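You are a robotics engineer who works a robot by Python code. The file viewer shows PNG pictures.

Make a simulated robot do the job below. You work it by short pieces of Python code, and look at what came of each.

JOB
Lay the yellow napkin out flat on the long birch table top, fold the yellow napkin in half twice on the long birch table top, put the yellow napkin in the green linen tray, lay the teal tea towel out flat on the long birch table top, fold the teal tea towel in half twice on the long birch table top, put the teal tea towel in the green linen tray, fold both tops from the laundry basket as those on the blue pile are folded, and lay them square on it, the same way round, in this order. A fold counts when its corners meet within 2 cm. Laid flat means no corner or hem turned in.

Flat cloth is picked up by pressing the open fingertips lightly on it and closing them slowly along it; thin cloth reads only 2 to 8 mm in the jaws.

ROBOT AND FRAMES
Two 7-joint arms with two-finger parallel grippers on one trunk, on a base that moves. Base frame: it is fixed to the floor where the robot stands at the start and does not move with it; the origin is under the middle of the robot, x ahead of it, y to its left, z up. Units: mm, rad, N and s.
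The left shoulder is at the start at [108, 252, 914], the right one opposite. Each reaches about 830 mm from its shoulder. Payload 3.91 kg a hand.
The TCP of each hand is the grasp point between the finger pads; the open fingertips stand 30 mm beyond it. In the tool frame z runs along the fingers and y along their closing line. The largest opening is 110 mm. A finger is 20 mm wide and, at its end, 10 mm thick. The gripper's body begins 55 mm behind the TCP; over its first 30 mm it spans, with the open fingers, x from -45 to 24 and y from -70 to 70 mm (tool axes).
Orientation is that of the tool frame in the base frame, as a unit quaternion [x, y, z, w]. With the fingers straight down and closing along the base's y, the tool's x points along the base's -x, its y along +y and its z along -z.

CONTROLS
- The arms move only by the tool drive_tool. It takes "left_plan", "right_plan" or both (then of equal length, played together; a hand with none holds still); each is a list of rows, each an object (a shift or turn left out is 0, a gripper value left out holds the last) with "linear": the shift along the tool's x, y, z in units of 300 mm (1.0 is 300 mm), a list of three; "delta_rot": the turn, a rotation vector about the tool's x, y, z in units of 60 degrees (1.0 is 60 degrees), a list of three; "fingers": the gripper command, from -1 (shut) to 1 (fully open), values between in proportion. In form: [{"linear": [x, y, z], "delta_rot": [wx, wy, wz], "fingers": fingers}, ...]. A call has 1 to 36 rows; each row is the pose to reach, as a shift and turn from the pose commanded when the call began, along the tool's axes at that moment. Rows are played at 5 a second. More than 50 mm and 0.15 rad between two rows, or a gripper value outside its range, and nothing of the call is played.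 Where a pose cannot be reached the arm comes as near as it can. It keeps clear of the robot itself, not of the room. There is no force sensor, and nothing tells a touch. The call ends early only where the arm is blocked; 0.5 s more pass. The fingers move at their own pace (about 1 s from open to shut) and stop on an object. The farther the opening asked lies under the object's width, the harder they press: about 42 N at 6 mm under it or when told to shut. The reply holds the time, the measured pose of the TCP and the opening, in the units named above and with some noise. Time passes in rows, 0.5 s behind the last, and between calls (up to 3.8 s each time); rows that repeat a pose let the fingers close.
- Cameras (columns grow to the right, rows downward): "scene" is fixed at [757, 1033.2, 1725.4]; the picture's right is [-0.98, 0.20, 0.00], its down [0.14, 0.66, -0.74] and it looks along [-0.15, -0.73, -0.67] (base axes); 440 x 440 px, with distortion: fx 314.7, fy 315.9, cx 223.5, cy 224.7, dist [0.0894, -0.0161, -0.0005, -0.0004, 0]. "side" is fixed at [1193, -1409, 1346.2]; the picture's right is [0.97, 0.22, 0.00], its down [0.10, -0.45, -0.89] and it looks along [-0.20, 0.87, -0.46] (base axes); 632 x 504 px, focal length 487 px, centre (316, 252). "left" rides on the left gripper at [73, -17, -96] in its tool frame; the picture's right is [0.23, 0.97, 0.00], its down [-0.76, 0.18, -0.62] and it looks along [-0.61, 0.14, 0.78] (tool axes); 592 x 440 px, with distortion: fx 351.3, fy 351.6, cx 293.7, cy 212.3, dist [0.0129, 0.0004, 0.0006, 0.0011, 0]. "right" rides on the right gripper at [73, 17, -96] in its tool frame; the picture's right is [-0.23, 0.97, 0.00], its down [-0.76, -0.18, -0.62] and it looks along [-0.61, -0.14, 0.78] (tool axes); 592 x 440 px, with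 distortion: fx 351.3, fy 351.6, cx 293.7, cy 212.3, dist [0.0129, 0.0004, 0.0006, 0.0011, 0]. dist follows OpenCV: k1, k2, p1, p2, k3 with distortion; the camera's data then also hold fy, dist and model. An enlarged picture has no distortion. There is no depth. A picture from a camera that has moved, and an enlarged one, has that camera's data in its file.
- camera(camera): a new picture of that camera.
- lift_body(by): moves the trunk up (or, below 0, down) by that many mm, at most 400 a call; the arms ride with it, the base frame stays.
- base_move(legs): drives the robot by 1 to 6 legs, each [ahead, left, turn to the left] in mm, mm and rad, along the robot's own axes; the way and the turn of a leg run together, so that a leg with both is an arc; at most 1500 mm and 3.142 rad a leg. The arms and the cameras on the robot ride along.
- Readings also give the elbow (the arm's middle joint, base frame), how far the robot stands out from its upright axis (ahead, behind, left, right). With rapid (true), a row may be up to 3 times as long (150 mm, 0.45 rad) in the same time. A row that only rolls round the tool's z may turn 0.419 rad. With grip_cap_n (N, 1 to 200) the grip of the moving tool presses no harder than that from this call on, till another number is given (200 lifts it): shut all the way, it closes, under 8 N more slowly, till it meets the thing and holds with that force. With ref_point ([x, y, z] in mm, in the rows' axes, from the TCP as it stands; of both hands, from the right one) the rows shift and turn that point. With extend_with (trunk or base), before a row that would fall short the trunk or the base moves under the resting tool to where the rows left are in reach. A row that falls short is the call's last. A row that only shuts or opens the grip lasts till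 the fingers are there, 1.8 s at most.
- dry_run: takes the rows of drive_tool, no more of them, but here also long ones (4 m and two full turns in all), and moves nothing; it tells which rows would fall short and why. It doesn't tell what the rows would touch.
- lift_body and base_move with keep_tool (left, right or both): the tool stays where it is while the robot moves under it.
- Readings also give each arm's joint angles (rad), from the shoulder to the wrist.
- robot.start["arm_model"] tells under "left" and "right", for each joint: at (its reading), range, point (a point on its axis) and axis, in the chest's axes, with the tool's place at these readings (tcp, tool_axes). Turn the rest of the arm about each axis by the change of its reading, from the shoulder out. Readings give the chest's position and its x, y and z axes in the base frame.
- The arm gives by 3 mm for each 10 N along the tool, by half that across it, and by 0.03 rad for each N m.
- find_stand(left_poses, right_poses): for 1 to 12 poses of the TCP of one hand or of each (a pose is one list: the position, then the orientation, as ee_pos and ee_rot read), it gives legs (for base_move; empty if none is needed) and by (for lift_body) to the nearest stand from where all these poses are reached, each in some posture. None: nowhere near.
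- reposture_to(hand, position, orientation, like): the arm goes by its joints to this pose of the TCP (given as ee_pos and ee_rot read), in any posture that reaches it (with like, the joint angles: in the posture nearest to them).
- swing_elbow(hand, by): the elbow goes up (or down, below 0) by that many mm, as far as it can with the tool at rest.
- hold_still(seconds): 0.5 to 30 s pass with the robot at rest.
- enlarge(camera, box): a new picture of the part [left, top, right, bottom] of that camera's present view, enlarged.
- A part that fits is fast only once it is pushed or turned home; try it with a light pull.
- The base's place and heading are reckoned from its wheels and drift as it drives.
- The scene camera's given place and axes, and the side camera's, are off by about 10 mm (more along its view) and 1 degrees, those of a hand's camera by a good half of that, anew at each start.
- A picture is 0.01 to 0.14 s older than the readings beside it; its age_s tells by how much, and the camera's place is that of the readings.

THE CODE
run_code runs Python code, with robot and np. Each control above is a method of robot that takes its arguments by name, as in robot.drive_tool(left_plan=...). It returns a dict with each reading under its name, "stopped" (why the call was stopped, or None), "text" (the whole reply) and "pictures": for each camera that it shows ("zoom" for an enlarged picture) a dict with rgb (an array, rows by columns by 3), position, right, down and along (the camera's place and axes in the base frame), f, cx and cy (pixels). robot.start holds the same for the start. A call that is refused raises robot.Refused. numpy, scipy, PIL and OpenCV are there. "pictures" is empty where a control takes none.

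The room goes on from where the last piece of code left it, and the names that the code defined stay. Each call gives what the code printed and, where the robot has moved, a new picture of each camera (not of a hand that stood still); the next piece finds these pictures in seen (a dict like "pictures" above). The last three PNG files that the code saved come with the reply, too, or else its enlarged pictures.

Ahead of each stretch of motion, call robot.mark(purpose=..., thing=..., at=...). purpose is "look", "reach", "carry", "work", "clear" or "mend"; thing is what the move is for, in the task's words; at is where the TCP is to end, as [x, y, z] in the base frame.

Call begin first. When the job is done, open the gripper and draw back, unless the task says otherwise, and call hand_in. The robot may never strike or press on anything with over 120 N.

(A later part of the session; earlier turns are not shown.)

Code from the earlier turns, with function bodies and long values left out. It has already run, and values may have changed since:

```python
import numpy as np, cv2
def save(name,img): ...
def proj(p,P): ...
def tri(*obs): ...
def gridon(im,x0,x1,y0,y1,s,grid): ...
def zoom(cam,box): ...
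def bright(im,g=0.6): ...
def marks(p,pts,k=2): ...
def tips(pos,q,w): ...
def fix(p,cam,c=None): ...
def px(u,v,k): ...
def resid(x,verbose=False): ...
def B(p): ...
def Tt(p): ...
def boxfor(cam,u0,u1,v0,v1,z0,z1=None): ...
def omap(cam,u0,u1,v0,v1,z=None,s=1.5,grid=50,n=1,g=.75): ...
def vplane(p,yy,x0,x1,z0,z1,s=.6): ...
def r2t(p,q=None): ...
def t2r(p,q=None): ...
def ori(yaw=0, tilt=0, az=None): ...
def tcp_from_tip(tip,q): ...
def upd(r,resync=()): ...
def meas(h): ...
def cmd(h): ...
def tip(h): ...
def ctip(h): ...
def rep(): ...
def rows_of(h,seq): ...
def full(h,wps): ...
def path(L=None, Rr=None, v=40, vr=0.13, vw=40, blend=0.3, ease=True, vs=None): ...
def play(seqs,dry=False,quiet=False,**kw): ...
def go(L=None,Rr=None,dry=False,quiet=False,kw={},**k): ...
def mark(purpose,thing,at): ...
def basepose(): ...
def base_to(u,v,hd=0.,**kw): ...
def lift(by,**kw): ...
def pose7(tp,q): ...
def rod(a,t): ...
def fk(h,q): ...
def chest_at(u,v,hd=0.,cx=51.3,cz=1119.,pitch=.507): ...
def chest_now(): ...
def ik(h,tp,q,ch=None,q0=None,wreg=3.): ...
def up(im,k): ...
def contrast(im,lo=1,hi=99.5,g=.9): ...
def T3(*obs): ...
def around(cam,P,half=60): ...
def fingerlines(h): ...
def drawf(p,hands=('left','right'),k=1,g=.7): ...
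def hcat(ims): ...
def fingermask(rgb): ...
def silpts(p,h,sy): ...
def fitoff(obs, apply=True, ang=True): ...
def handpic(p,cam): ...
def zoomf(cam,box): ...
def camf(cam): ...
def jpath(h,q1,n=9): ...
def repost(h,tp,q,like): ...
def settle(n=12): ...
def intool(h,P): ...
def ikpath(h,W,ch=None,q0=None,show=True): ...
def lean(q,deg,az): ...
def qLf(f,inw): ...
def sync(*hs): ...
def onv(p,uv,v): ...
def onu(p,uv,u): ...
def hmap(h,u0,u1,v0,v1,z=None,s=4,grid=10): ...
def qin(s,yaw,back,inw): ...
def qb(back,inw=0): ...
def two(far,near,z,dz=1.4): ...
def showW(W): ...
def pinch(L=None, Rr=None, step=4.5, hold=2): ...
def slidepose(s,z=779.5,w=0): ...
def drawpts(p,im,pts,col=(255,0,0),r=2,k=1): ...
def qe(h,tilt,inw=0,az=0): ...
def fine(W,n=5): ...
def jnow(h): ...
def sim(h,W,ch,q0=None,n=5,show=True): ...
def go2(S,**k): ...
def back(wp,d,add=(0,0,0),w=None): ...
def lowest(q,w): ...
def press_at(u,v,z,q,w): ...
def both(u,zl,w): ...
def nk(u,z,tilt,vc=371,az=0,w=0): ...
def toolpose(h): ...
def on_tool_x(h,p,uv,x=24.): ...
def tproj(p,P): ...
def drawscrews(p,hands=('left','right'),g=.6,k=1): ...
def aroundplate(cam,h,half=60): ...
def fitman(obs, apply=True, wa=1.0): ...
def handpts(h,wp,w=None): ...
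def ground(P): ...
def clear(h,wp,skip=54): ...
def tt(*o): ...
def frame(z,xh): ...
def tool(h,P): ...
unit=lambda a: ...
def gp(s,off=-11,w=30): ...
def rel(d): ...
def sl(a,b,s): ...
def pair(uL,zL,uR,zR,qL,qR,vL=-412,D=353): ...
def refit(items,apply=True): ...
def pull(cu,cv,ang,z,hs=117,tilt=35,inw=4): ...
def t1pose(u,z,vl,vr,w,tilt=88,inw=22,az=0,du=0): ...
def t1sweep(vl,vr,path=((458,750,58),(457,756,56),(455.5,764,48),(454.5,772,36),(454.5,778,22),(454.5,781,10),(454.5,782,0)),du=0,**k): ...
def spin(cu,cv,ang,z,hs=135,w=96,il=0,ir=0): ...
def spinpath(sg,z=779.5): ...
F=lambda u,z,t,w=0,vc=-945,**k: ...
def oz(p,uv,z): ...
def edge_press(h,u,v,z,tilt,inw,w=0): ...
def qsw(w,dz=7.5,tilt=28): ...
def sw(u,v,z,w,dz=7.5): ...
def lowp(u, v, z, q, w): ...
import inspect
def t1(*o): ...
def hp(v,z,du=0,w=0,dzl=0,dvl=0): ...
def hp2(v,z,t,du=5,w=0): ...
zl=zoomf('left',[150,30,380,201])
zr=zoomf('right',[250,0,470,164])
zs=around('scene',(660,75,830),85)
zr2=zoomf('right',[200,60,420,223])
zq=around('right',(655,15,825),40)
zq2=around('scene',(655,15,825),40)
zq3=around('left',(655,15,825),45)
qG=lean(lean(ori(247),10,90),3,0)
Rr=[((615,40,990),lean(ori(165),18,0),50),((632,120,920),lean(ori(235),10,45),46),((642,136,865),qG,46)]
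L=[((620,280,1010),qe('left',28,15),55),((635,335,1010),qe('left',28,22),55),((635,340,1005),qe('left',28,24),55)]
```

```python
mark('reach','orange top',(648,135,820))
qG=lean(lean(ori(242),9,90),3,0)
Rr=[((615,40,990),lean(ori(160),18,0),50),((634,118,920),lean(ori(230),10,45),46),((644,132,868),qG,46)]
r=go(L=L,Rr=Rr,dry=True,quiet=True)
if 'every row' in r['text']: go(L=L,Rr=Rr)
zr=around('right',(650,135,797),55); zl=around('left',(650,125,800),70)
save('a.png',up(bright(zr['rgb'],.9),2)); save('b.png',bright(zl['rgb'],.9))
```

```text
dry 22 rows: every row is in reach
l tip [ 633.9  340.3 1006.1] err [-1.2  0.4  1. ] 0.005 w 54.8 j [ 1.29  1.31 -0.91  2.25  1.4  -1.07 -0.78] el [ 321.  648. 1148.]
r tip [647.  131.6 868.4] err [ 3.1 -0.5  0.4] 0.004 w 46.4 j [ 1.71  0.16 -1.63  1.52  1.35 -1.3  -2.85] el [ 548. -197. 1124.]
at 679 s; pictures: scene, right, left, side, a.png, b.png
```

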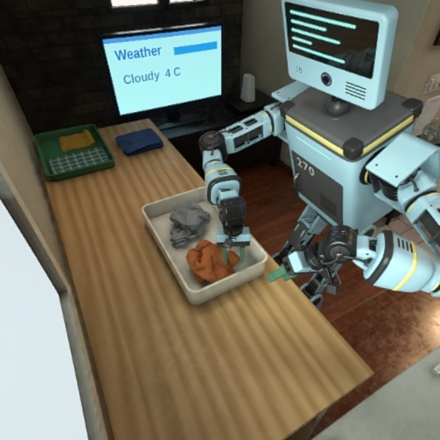

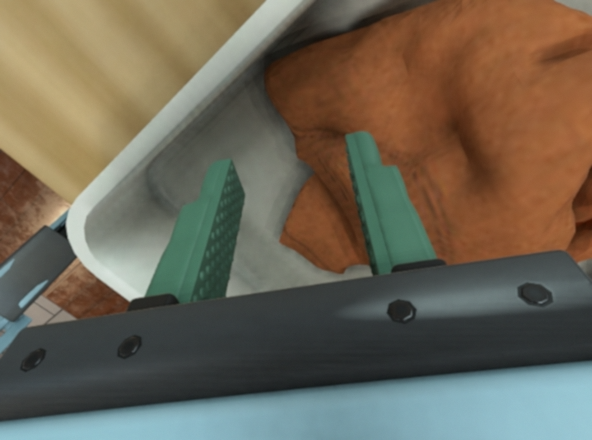

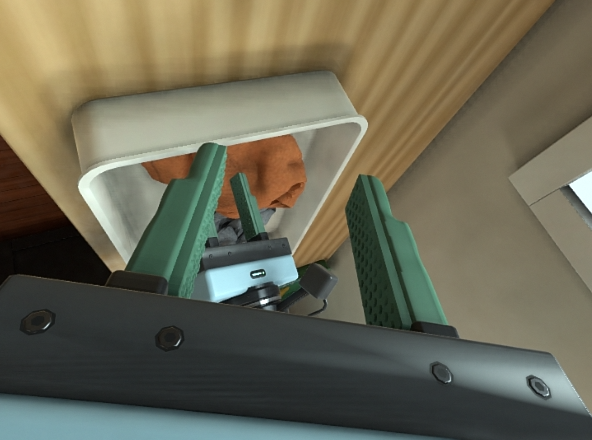

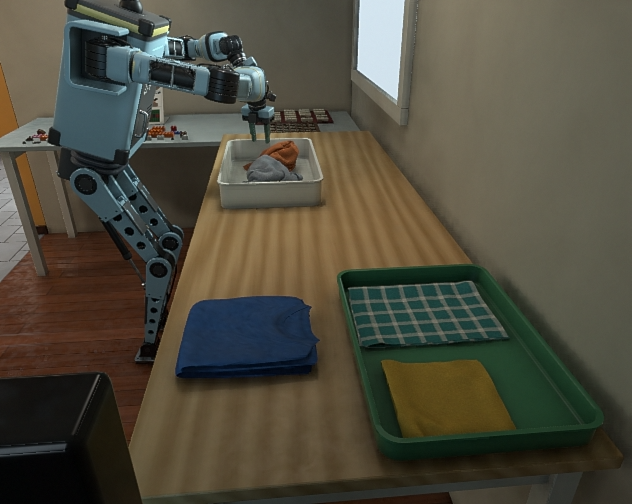

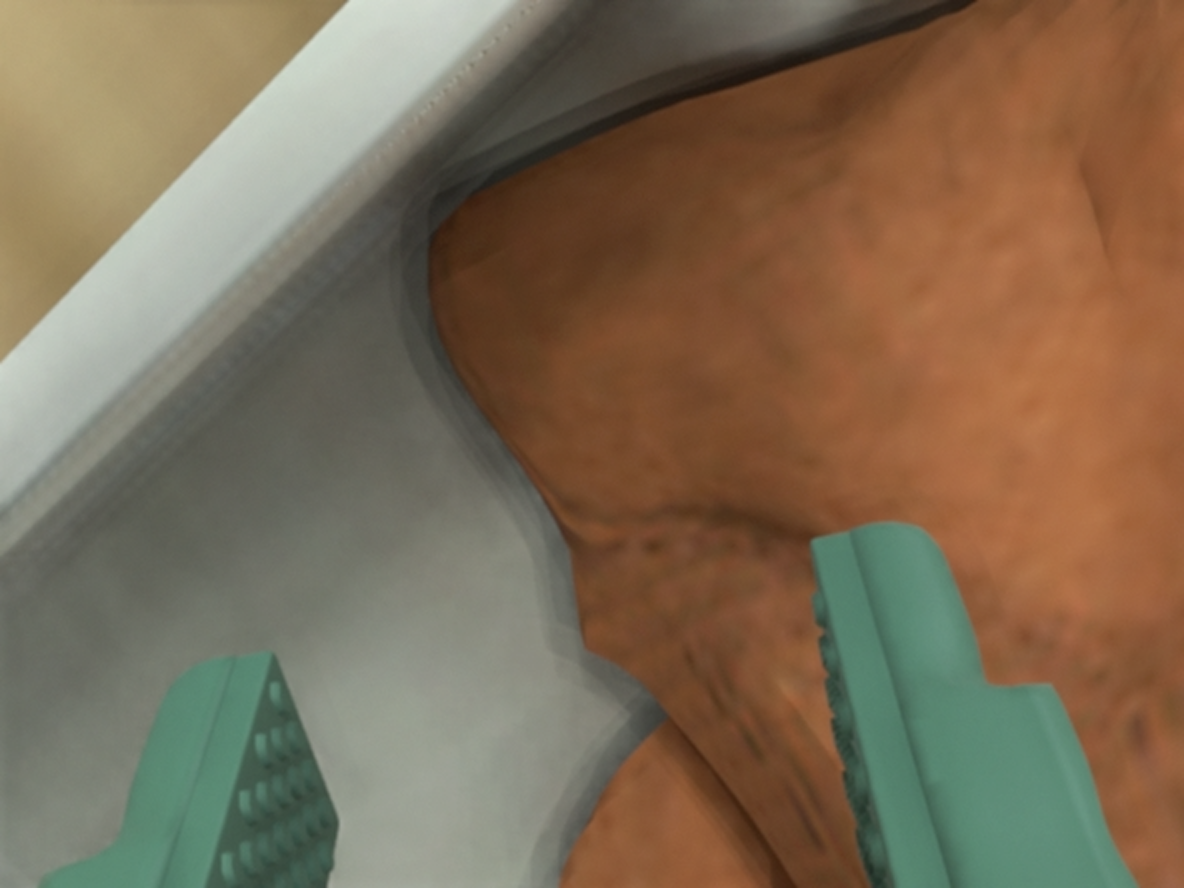

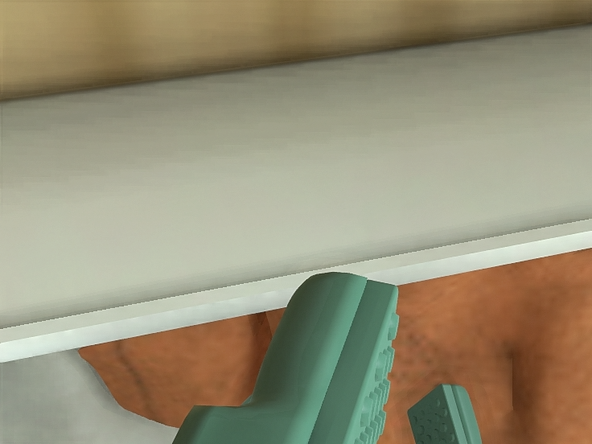

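```python
for nm,p,z in (('P',(585,648),792),("P'",(570,545),798),('sh',(430,270),795),('sh2',(465,198),795),('ridge',(700,95),797),('wall bottom',(330,275),788),('rim in',(0,510),865),('rim in',(520,0),865),('rim out',(0,362),865)):
    print(nm,oz(zr,(p[0]/2,p[1]/2),z))
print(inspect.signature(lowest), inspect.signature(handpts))
w=((650,148,792),qG,44); print(np.round([w[0]+qG.apply([x,y,0]) for x in (-10,10) for y in (-32,-22,22,32)]))
```

```text
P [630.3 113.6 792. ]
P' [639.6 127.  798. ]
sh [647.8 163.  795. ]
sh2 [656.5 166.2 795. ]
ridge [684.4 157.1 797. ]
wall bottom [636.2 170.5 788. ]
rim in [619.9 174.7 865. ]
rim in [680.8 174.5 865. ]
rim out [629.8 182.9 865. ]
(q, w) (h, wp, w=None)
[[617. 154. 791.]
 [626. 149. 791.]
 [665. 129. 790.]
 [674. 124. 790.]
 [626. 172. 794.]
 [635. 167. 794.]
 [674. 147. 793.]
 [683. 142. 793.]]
at 679 s; pictures: none, as the robot has not moved
```

```python
G=(np.array([648,142,790.5]),qG,38)
go(Rr=[((646,138,825),qG,38),G],v=25)
pinch(Rr=G); rep()
zr=around('right',(650,135,797),55); zs=around('scene',(660,75,830),100)
save('a.png',hcat([bright(zr['rgb'],.9),bright(zs['rgb'],.9)]))
```

```text
l tip [ 633.4  340.2 1006.4] err [-1.7  0.2  1.3] 0.005 w 54.8 j [ 1.29  1.31 -0.91  2.25  1.4  -1.07 -0.78] el [ 322.  649. 1147.]
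r tip [648.9 140.6 792.1] err [ 0.8 -1.2  1.6] 0.008 w 37.4 j [ 1.6   0.09 -1.72  1.36  1.26 -1.18 -2.89] el [ 537. -177. 1089.]
l tip [ 633.4  340.4 1006.2] err [-1.6  0.4  1.2] 0.003 w 54.8 j [ 1.29  1.32 -0.91  2.25  1.4  -1.07 -0.78] el [ 322.  649. 1147.]
r tip [648.3 141.2 792.4] err [ 0.2 -0.9  1.9] 0.004 w 0.2 j [ 1.6   0.09 -1.71  1.37  1.26 -1.18 -2.89] el [ 537. -178. 1085.]
at 685 s; pictures: scene, right, side, a.png
```

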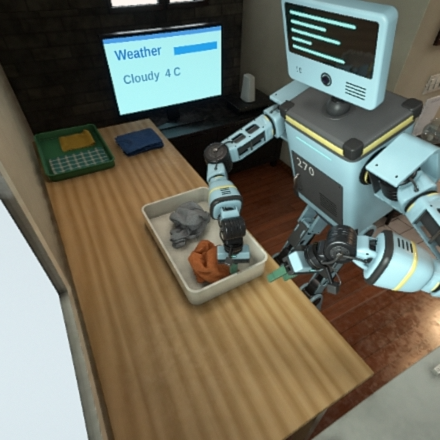

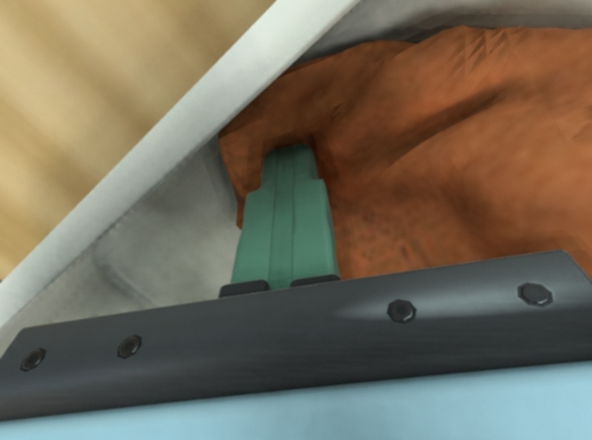

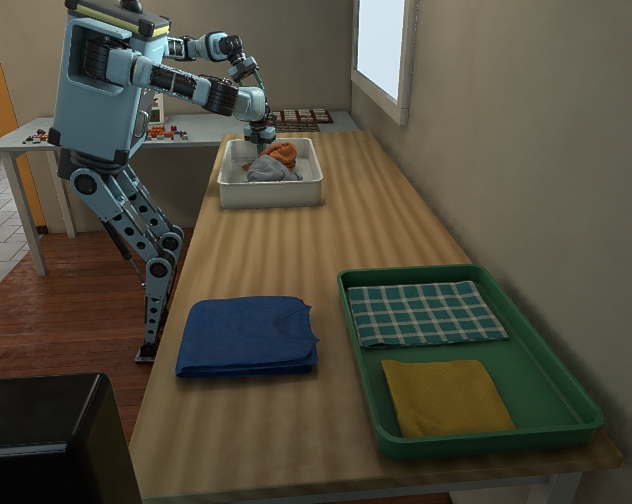

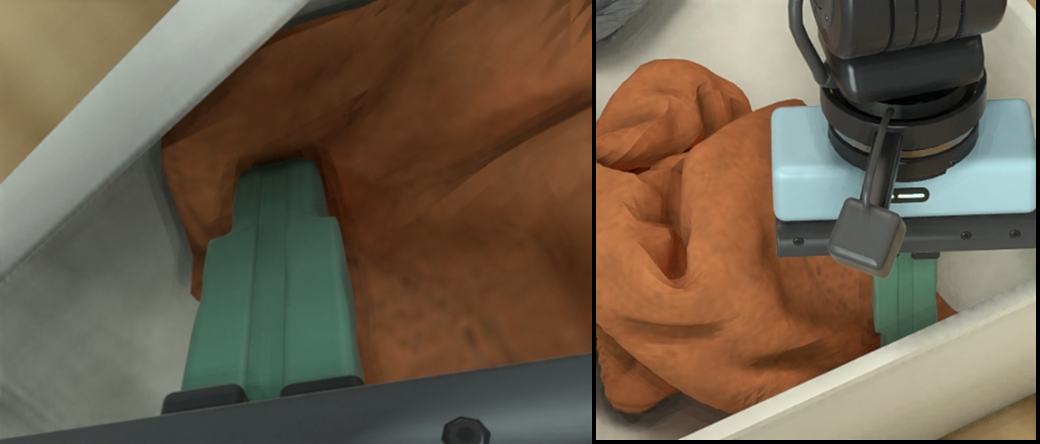

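```python
for p in ((163,140),(172,200),(190,255),(193,293)): print(oz(zr,p,793))
mark('mend','orange top',(645,140,815))
go(Rr=[((648,142,806),qG,10),((644,142,815),qG,44)],v=20)
zr=around('right',(645,140,795),50)
save('a.png',up(bright(zr['rgb'],.9),2))
```

```text
[637.5 170.6 793. ]
[627.9 158.4 793. ]
[620.2 144.2 793. ]
[612.3 135.2 793. ]
l tip [ 633.5  340.4 1006.4] err [-1.5  0.4  1.4] 0.003 w 54.8 j [ 1.29  1.32 -0.91  2.25  1.4  -1.07 -0.78] el [ 322.  649. 1147.]
r tip [644.2 141.  816. ] err [ 0.2 -0.9  1. ] 0.004 w 43.7 j [ 1.63  0.11 -1.69  1.43  1.28 -1.22 -2.86] el [ 543. -181. 1099.]
at 686 s; pictures: scene, right, side, a.png
```

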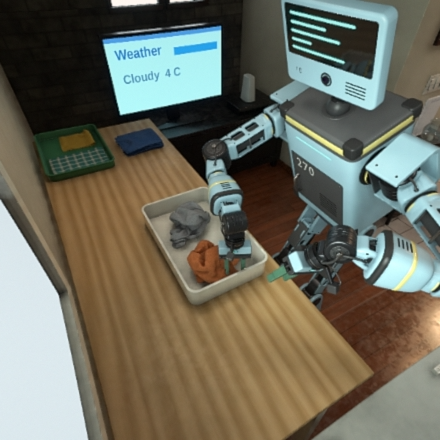

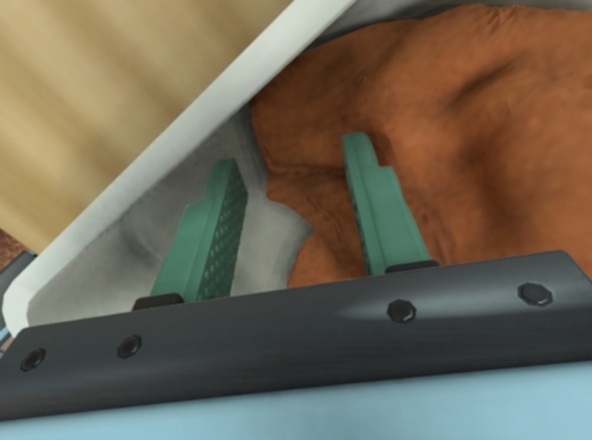

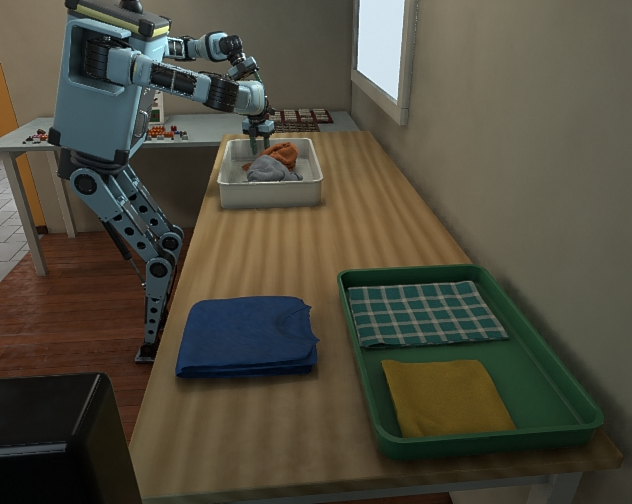

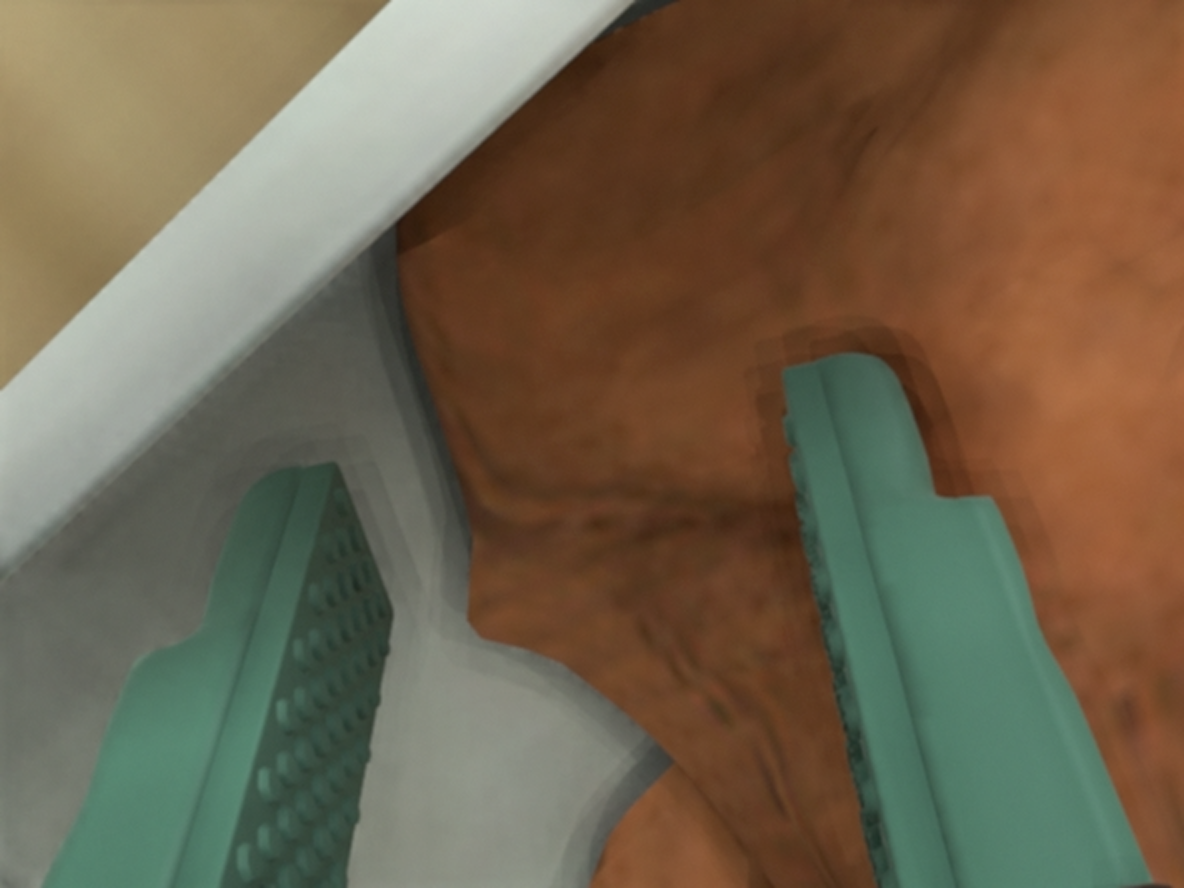

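```python
for p in ((398,250),(435,410),(468,520),(470,622)): print(oz(zr,(p[0]/2,p[1]/2),793))
for c in ((638,142),(641,143)):
    print(np.round([np.array([*c,786])+qG.apply([x,y,0]) for x in (-10,10) for y in (-33,-23,23,33)]))
```

```text
[642.3 169.6 793. ]
[633.  153.9 793. ]
[626.7 141.6 793. ]
[617.7 131.4 793. ]
[[604. 149. 785.]
 [613. 144. 785.]
 [654. 123. 784.]
 [663. 118. 783.]
 [613. 166. 789.]
 [622. 161. 788.]
 [663. 140. 787.]
 [672. 135. 787.]]
[[607. 150. 785.]
 [616. 145. 785.]
 [657. 124. 784.]
 [666. 119. 783.]
 [616. 167. 789.]
 [625. 162. 788.]
 [666. 141. 787.]
 [675. 136. 787.]]
at 686 s; pictures: none, as the robot has not moved
```

```python
qG2=lean(lean(ori(244),6,90),5,0)
G=(np.array([642,142,784.5]),qG2,46)
print(np.round([G[0]+qG2.apply([x,y,0]) for x in (-10,10) for y in (-33,-23,23,33)],1),np.round([G[0]+qG2.apply([24,y,-85]) for y in (-70,0)]))
go(Rr=[((642,142,800),qG2,46),G],v=16)
pinch(Rr=G); rep()
zr=around('right',(645,135,797),55); zs=around('scene',(660,75,830),100)
save('a.png',hcat([bright(zr['rgb'],.9),bright(zs['rgb'],.9)]))
```

```text
[[608.  147.4 782.1]
 [617.  143.1 782.4]
 [658.4 123.  783.9]
 [667.4 118.7 784.3]
 [616.6 165.3 784.7]
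 [625.6 161.  785.1]
 [667.  140.9 786.6]
 [676.  136.6 786.9]] [[582. 185. 870.]
 [645. 155. 872.]]
l tip [ 633.5  340.9 1004.9] err [-1.5  0.9 -0.1] 0.004 w 54.8 j [ 1.29  1.31 -0.91  2.25  1.4  -1.07 -0.78] el [ 322.  649. 1147.]
r tip [644.2 143.4 790.4] err [1.9 1.5 5.9] 0.010 w 45.7 j [ 1.61  0.06 -1.74  1.38  1.21 -1.22 -2.86] el [ 537. -162. 1088.]
l tip [ 633.5  340.7 1005.3] err [-1.6  0.7  0.3] 0.004 w 54.8 j [ 1.29  1.32 -0.91  2.25  1.4  -1.07 -0.78] el [ 322.  649. 1147.]
r tip [643.9 141.7 789.9] err [ 1.6 -0.4  5.4] 0.009 w 3.2 j [ 1.61  0.06 -1.74  1.38  1.21 -1.21 -2.86] el [ 540. -164. 1090.]
at 692 s; pictures: scene, right, side, a.png
```

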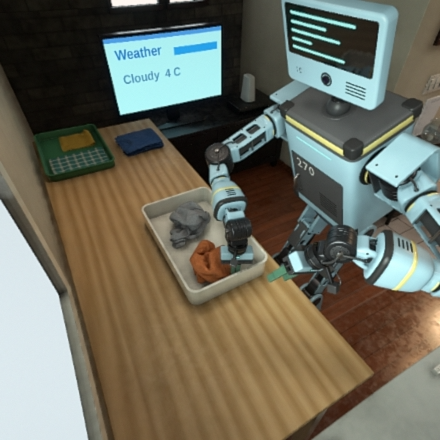

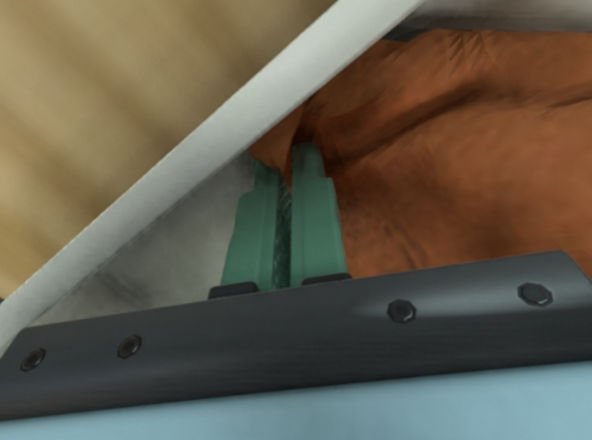

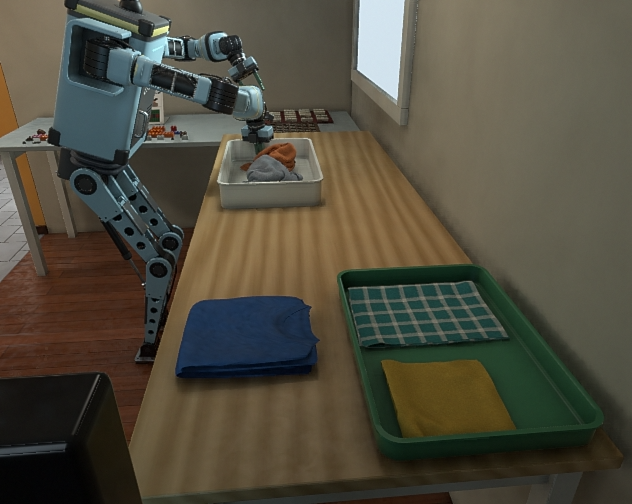

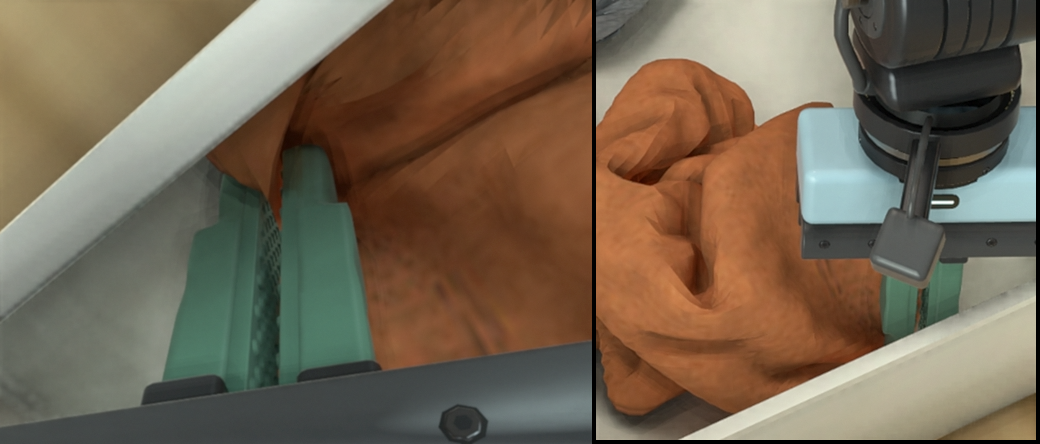

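```python
mark('carry','orange top',(640,40,1060))
Rr=[((643,138,815),qG2,0),((645,110,900),lean(ori(228),14,20),0),((645,70,990),lean(ori(200),30,0),0),((645,45,1060),lean(ori(180),45,0),0)]
r=go(Rr=Rr,dry=True,quiet=True)
if 'every row' in r['text']: go(Rr=Rr,v=28)
```

```text
dry 12 rows: every row is in reach
l tip [ 634.   341.  1005.1] err [-1.   0.9  0.1] 0.002 w 54.8 j [ 1.29  1.32 -0.91  2.25  1.4  -1.07 -0.78] el [ 322.  649. 1147.]
r tip [ 643.5   44.4 1060.8] err [-1.4 -0.7  0.9] 0.003 w 3.2 j [ 1.95  0.35 -1.52  2.2   0.86 -1.79 -1.39] el [ 545. -258. 1207.]
at 695 s; pictures: scene, right, side
```

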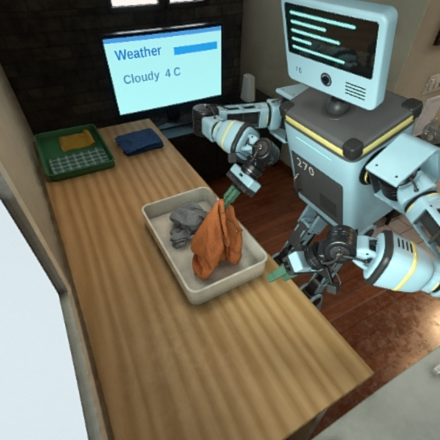

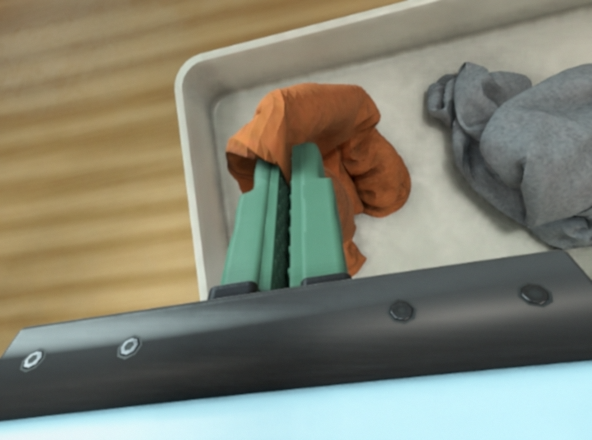

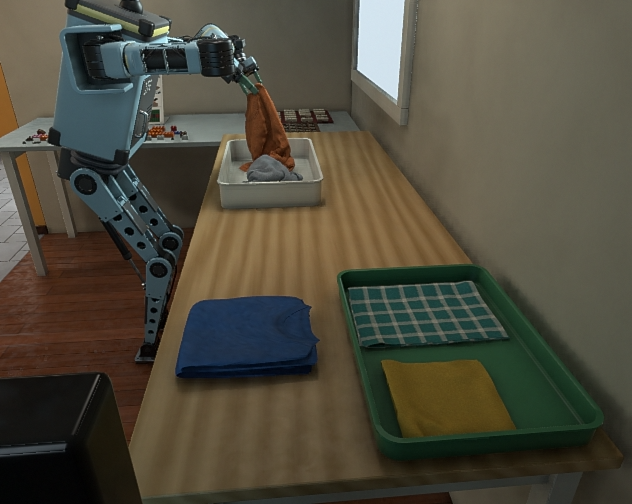

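```python
zs=around('scene',(660,50,940),170); zd=around('side',(660,50,950),150); zl=camf('left')
save('a.png',up(bright(zs['rgb'],.8),2)); save('b.png',up(bright(zd['rgb'],.8),2)); save('c.png',up(bright(zl['rgb'],.8),2))
```

```text
at 696 s; pictures: a.png, b.png, c.png
```

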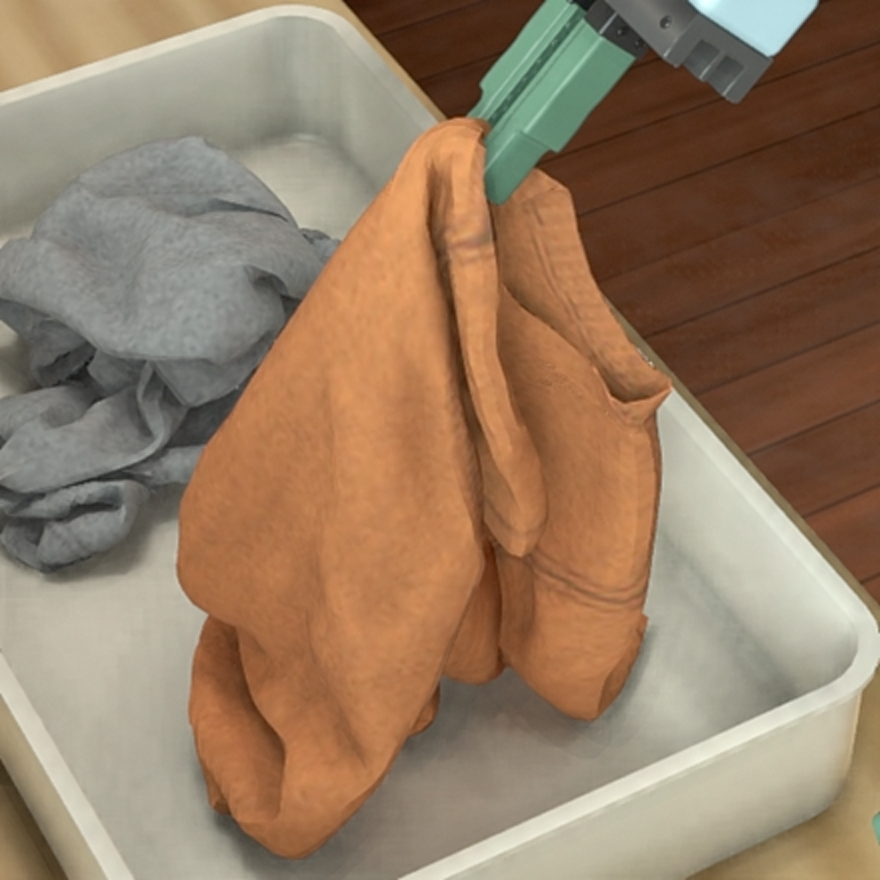

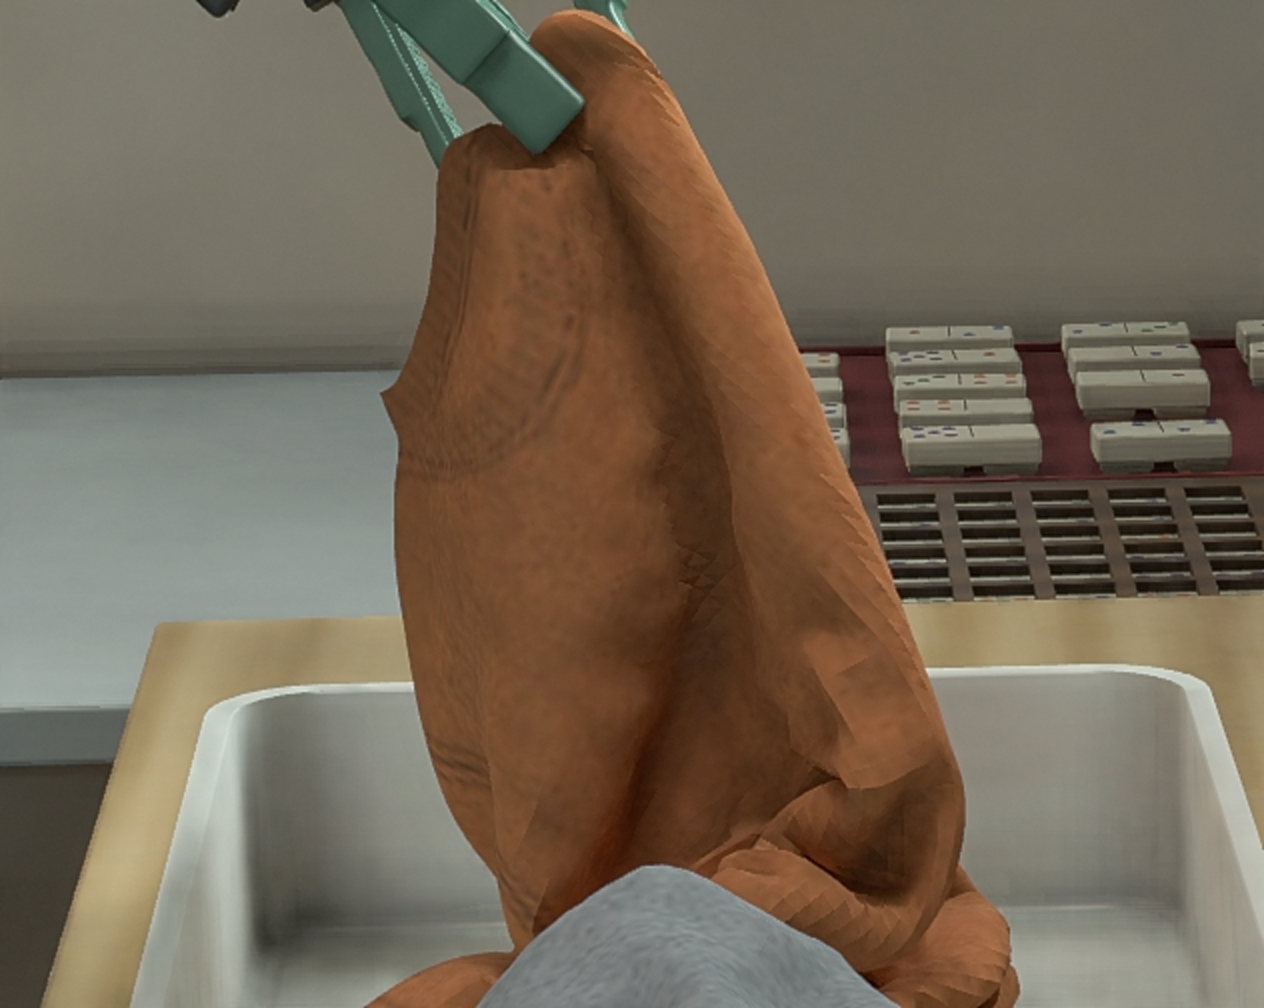

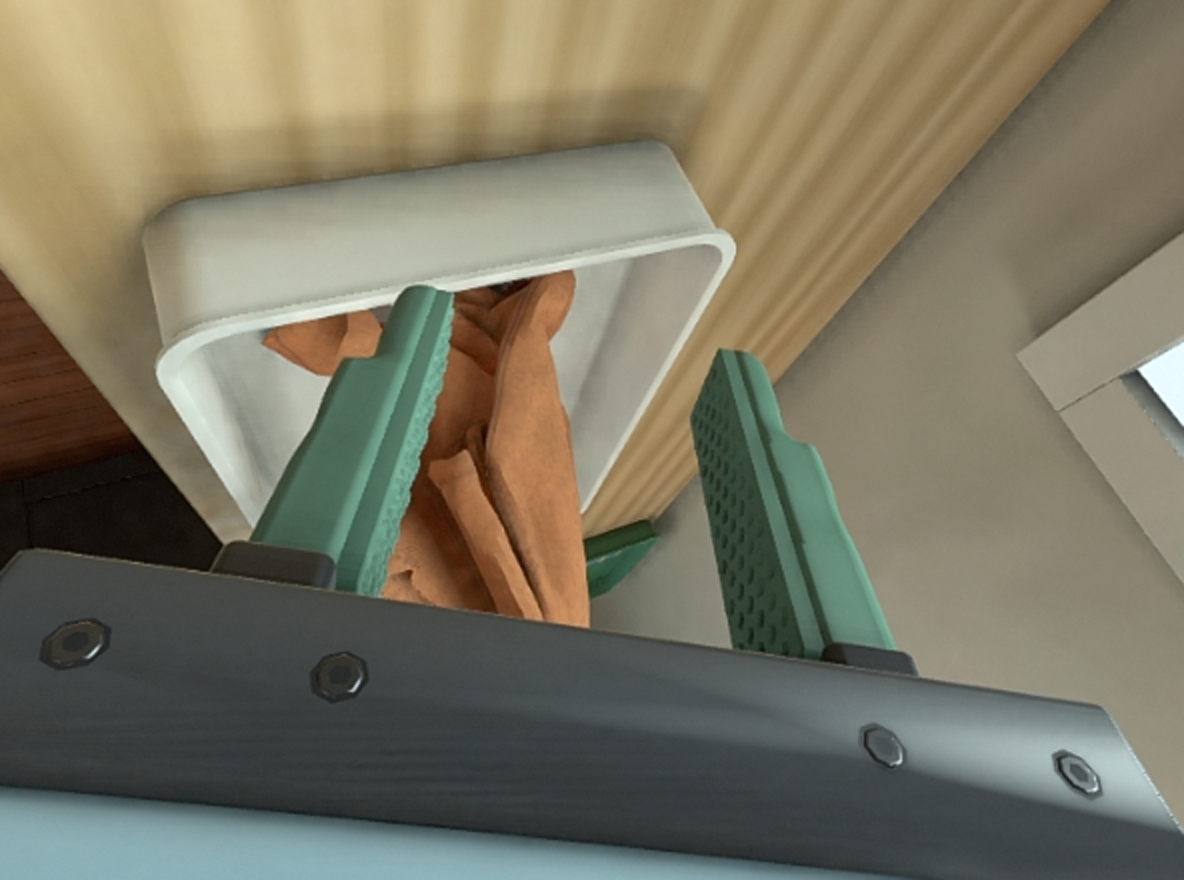

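```python
z1=around('scene',(645,60,1010),70); z2=around('right',(660,70,1010),70)
save('a.png',up(bright(z1['rgb'],.8),2)); save('b.png',up(bright(z2['rgb'],.8),2))
print('Qtip',tt((zs,668,385),(zd,383,397)),'Qsh',tt((zs,642,600),(zd,428,742)))
print('cuffP',tt((zs,522,555),(zl,470,450)),tt((zs,522,555),(zl,430,465)))
```

```text
Qtip (array([586.5,  95.1, 973.4]), array([0.2, 0.2])) Qsh (array([594.3, 101.8, 865.3]), array([2.3, 2.3]))
cuffP (array([654. , 102.6, 920.4]), array([1.1, 1.1])) (array([639.4,  85.8, 908.8]), array([8., 8.]))
at 696 s; pictures: a.png, b.png
```

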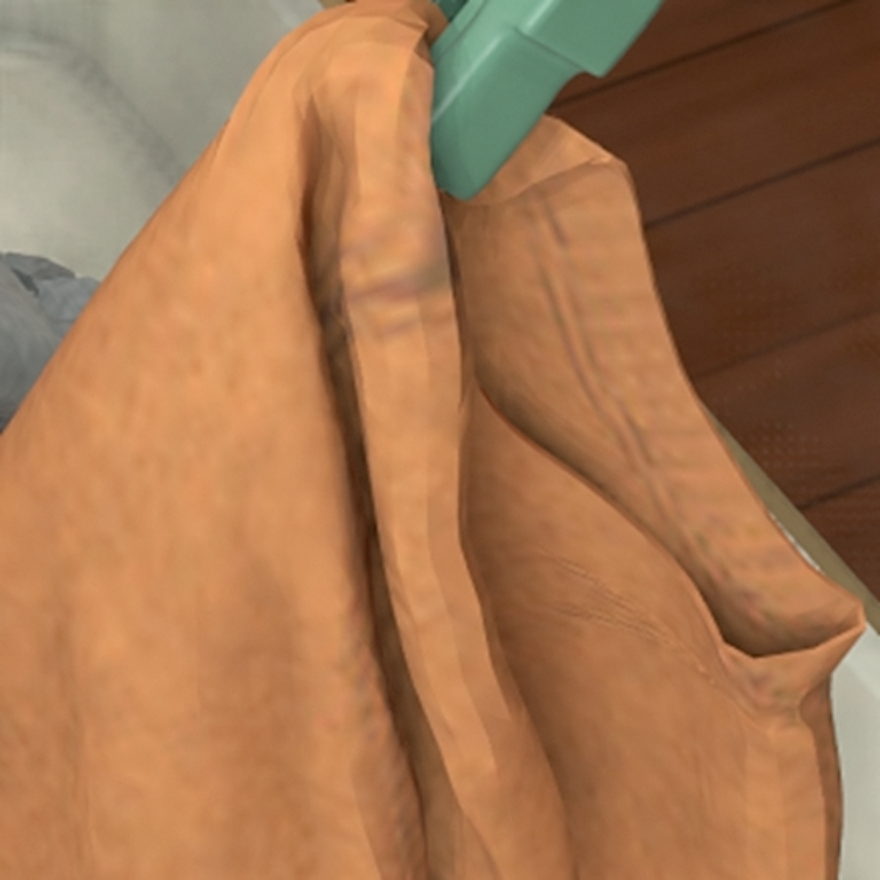

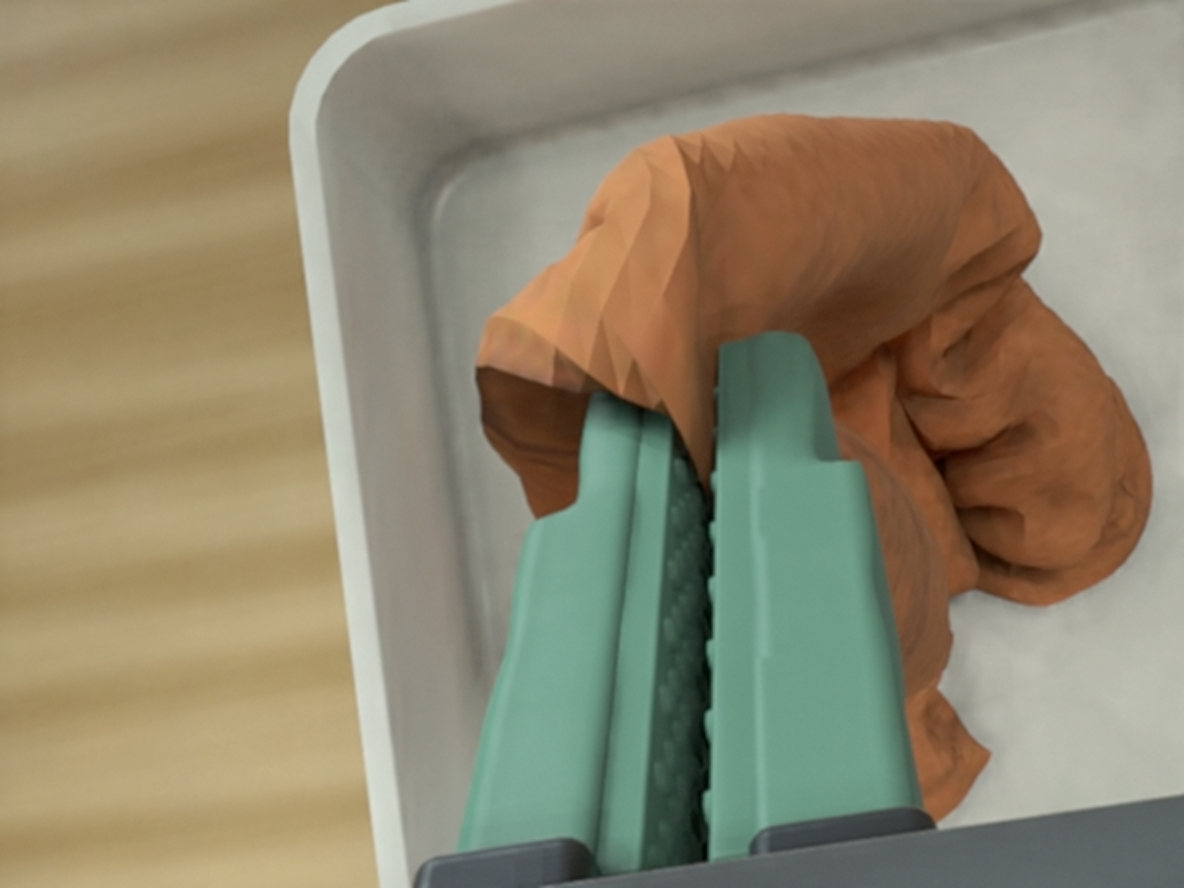

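```python
print(tt((z1,445,268),(z2,483,425)),tt((z1,400,280),(z2,478,400)))
qP=qe('left',8,78)
print(qP.apply([1,0,0]),qP.apply([0,1,0]),qP.apply([0,0,1]))
L=[((650,260,1020),qe('left',18,52),55),((656,140,1030),qP,50)]
r=go(L=L,dry=True,quiet=True); print(clear('left',L[-1]))
```

```text
(array([ 652.1,   72.1, 1058.2]), array([0.5, 0.5])) (array([ 657.3,   71.5, 1057.2]), array([1.5, 1.5]))
[ 0.13613183  0.20791169 -0.96862834] [ 9.90268069e-01 -5.55111512e-17  1.39173101e-01] [ 0.02893571 -0.9781476  -0.20588831]
dry 9 rows: every row is in reach
(154.6, 153.8, array([ 616.,  167., 1020.]))
at 696 s; pictures: scene, side
```

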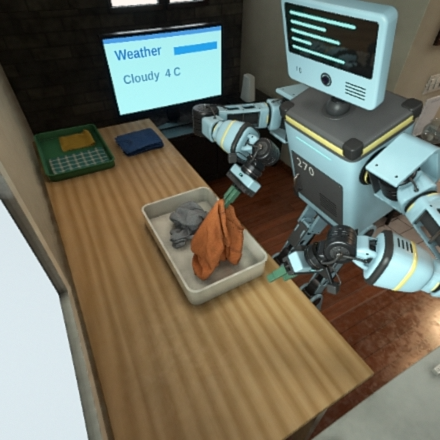

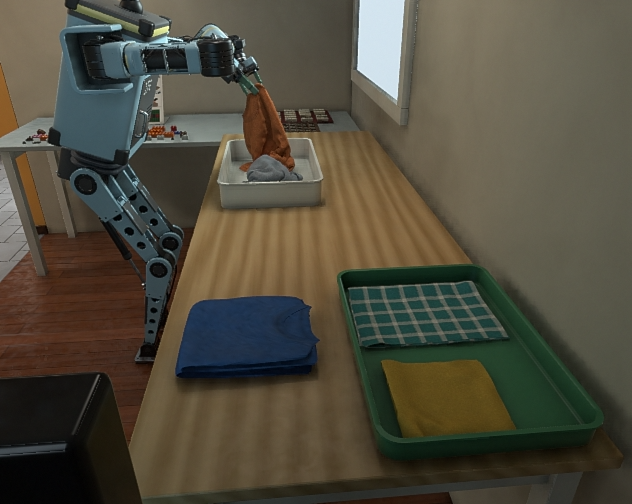

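```python
mark('reach','orange top',(657,90,1036))
qP=qe('left',4,84)
L=[((650,250,1020),qe('left',15,56),50),((657,118,1034),qP,40)]
r=go(L=L,dry=True,quiet=True)
if 'every row' in r['text']: go(L=L)
z1=around('scene',(655,75,1030),60); z3=around('left',(655,70,1030),60); z2=around('right',(660,70,1030),60)
save('a.png',hcat([bright(z1['rgb'],.8),bright(z3['rgb'],.8)])); save('b.png',bright(z2['rgb'],.8))
```

```text
dry 10 rows: every row is in reach
l tip [ 657.5  118.8 1033.4] err [ 0.3  0.8 -0.5] 0.006 w 39.9 j [ 1.09  0.71 -0.83  1.76  2.23 -0.85 -1.27] el [ 416.  531. 1014.]
r tip [ 644.7   45.1 1060.1] err [-0.2 -0.   0.2] 0.007 w 3.2 j [ 1.95  0.35 -1.53  2.2   0.86 -1.78 -1.39] el [ 544. -259. 1209.]
at 699 s; pictures: scene, left, side, a.png, b.png
```

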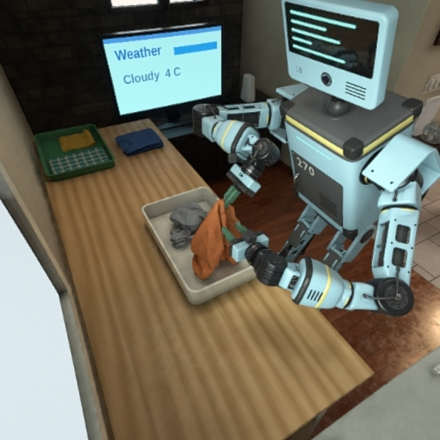

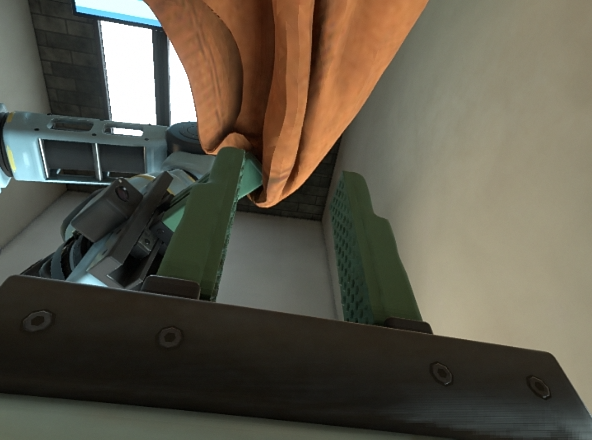

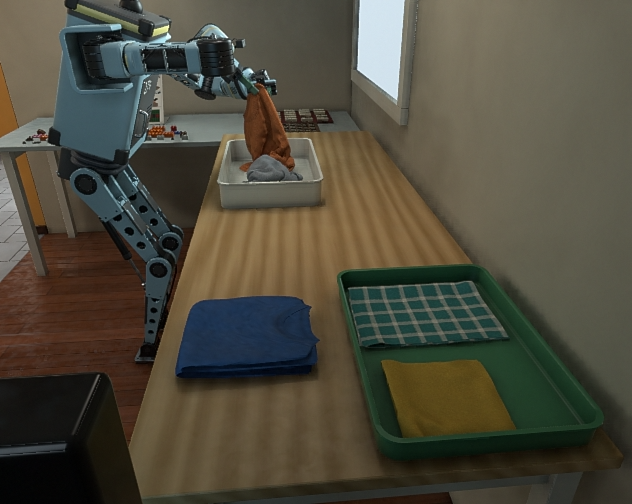

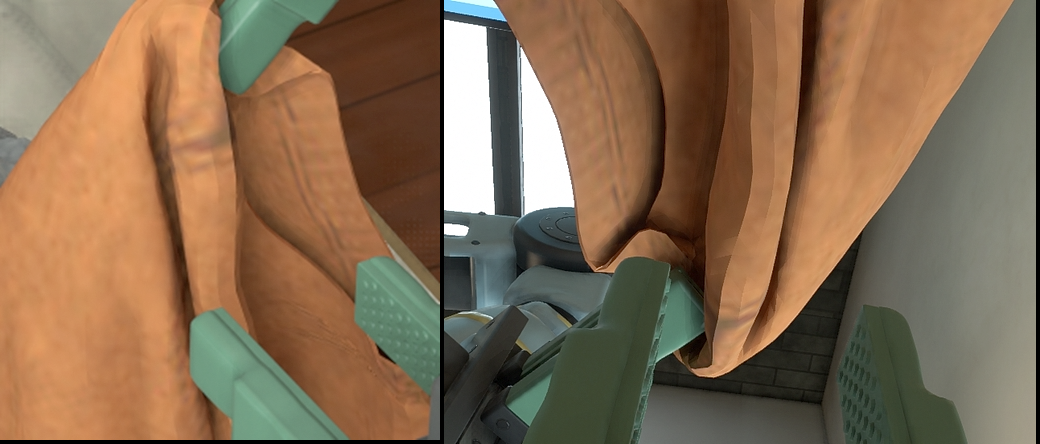

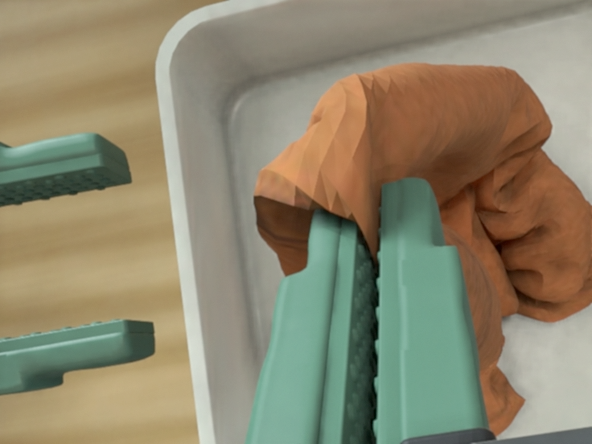

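```python
go(L=[((656,59,1037),qP,34)],v=22,quiet=True)
go(L=[((656,59,1037),qP,0)],vw=9)
z1=around('scene',(655,65,1030),60); z3=around('left',(655,60,1030),50); z2=around('right',(660,70,1030),60)
save('a.png',hcat([bright(z1['rgb'],.8),bright(z3['rgb'],.8)])); save('b.png',bright(z2['rgb'],.8))
```

```text
l tip [ 657.1   59.5 1036.3] err [ 1.   0.5 -0.6] 0.003 w 3.1 j [ 1.15  0.6  -0.92  1.76  2.13 -0.75 -1.18] el [ 441.  500. 1008.]
r tip [ 644.7   44.9 1060.1] err [-0.2 -0.1  0.2] 0.006 w 3.2 j [ 1.95  0.35 -1.53  2.2   0.86 -1.78 -1.39] el [ 544. -259. 1209.]
at 703 s; pictures: scene, left, side, a.png, b.png
```

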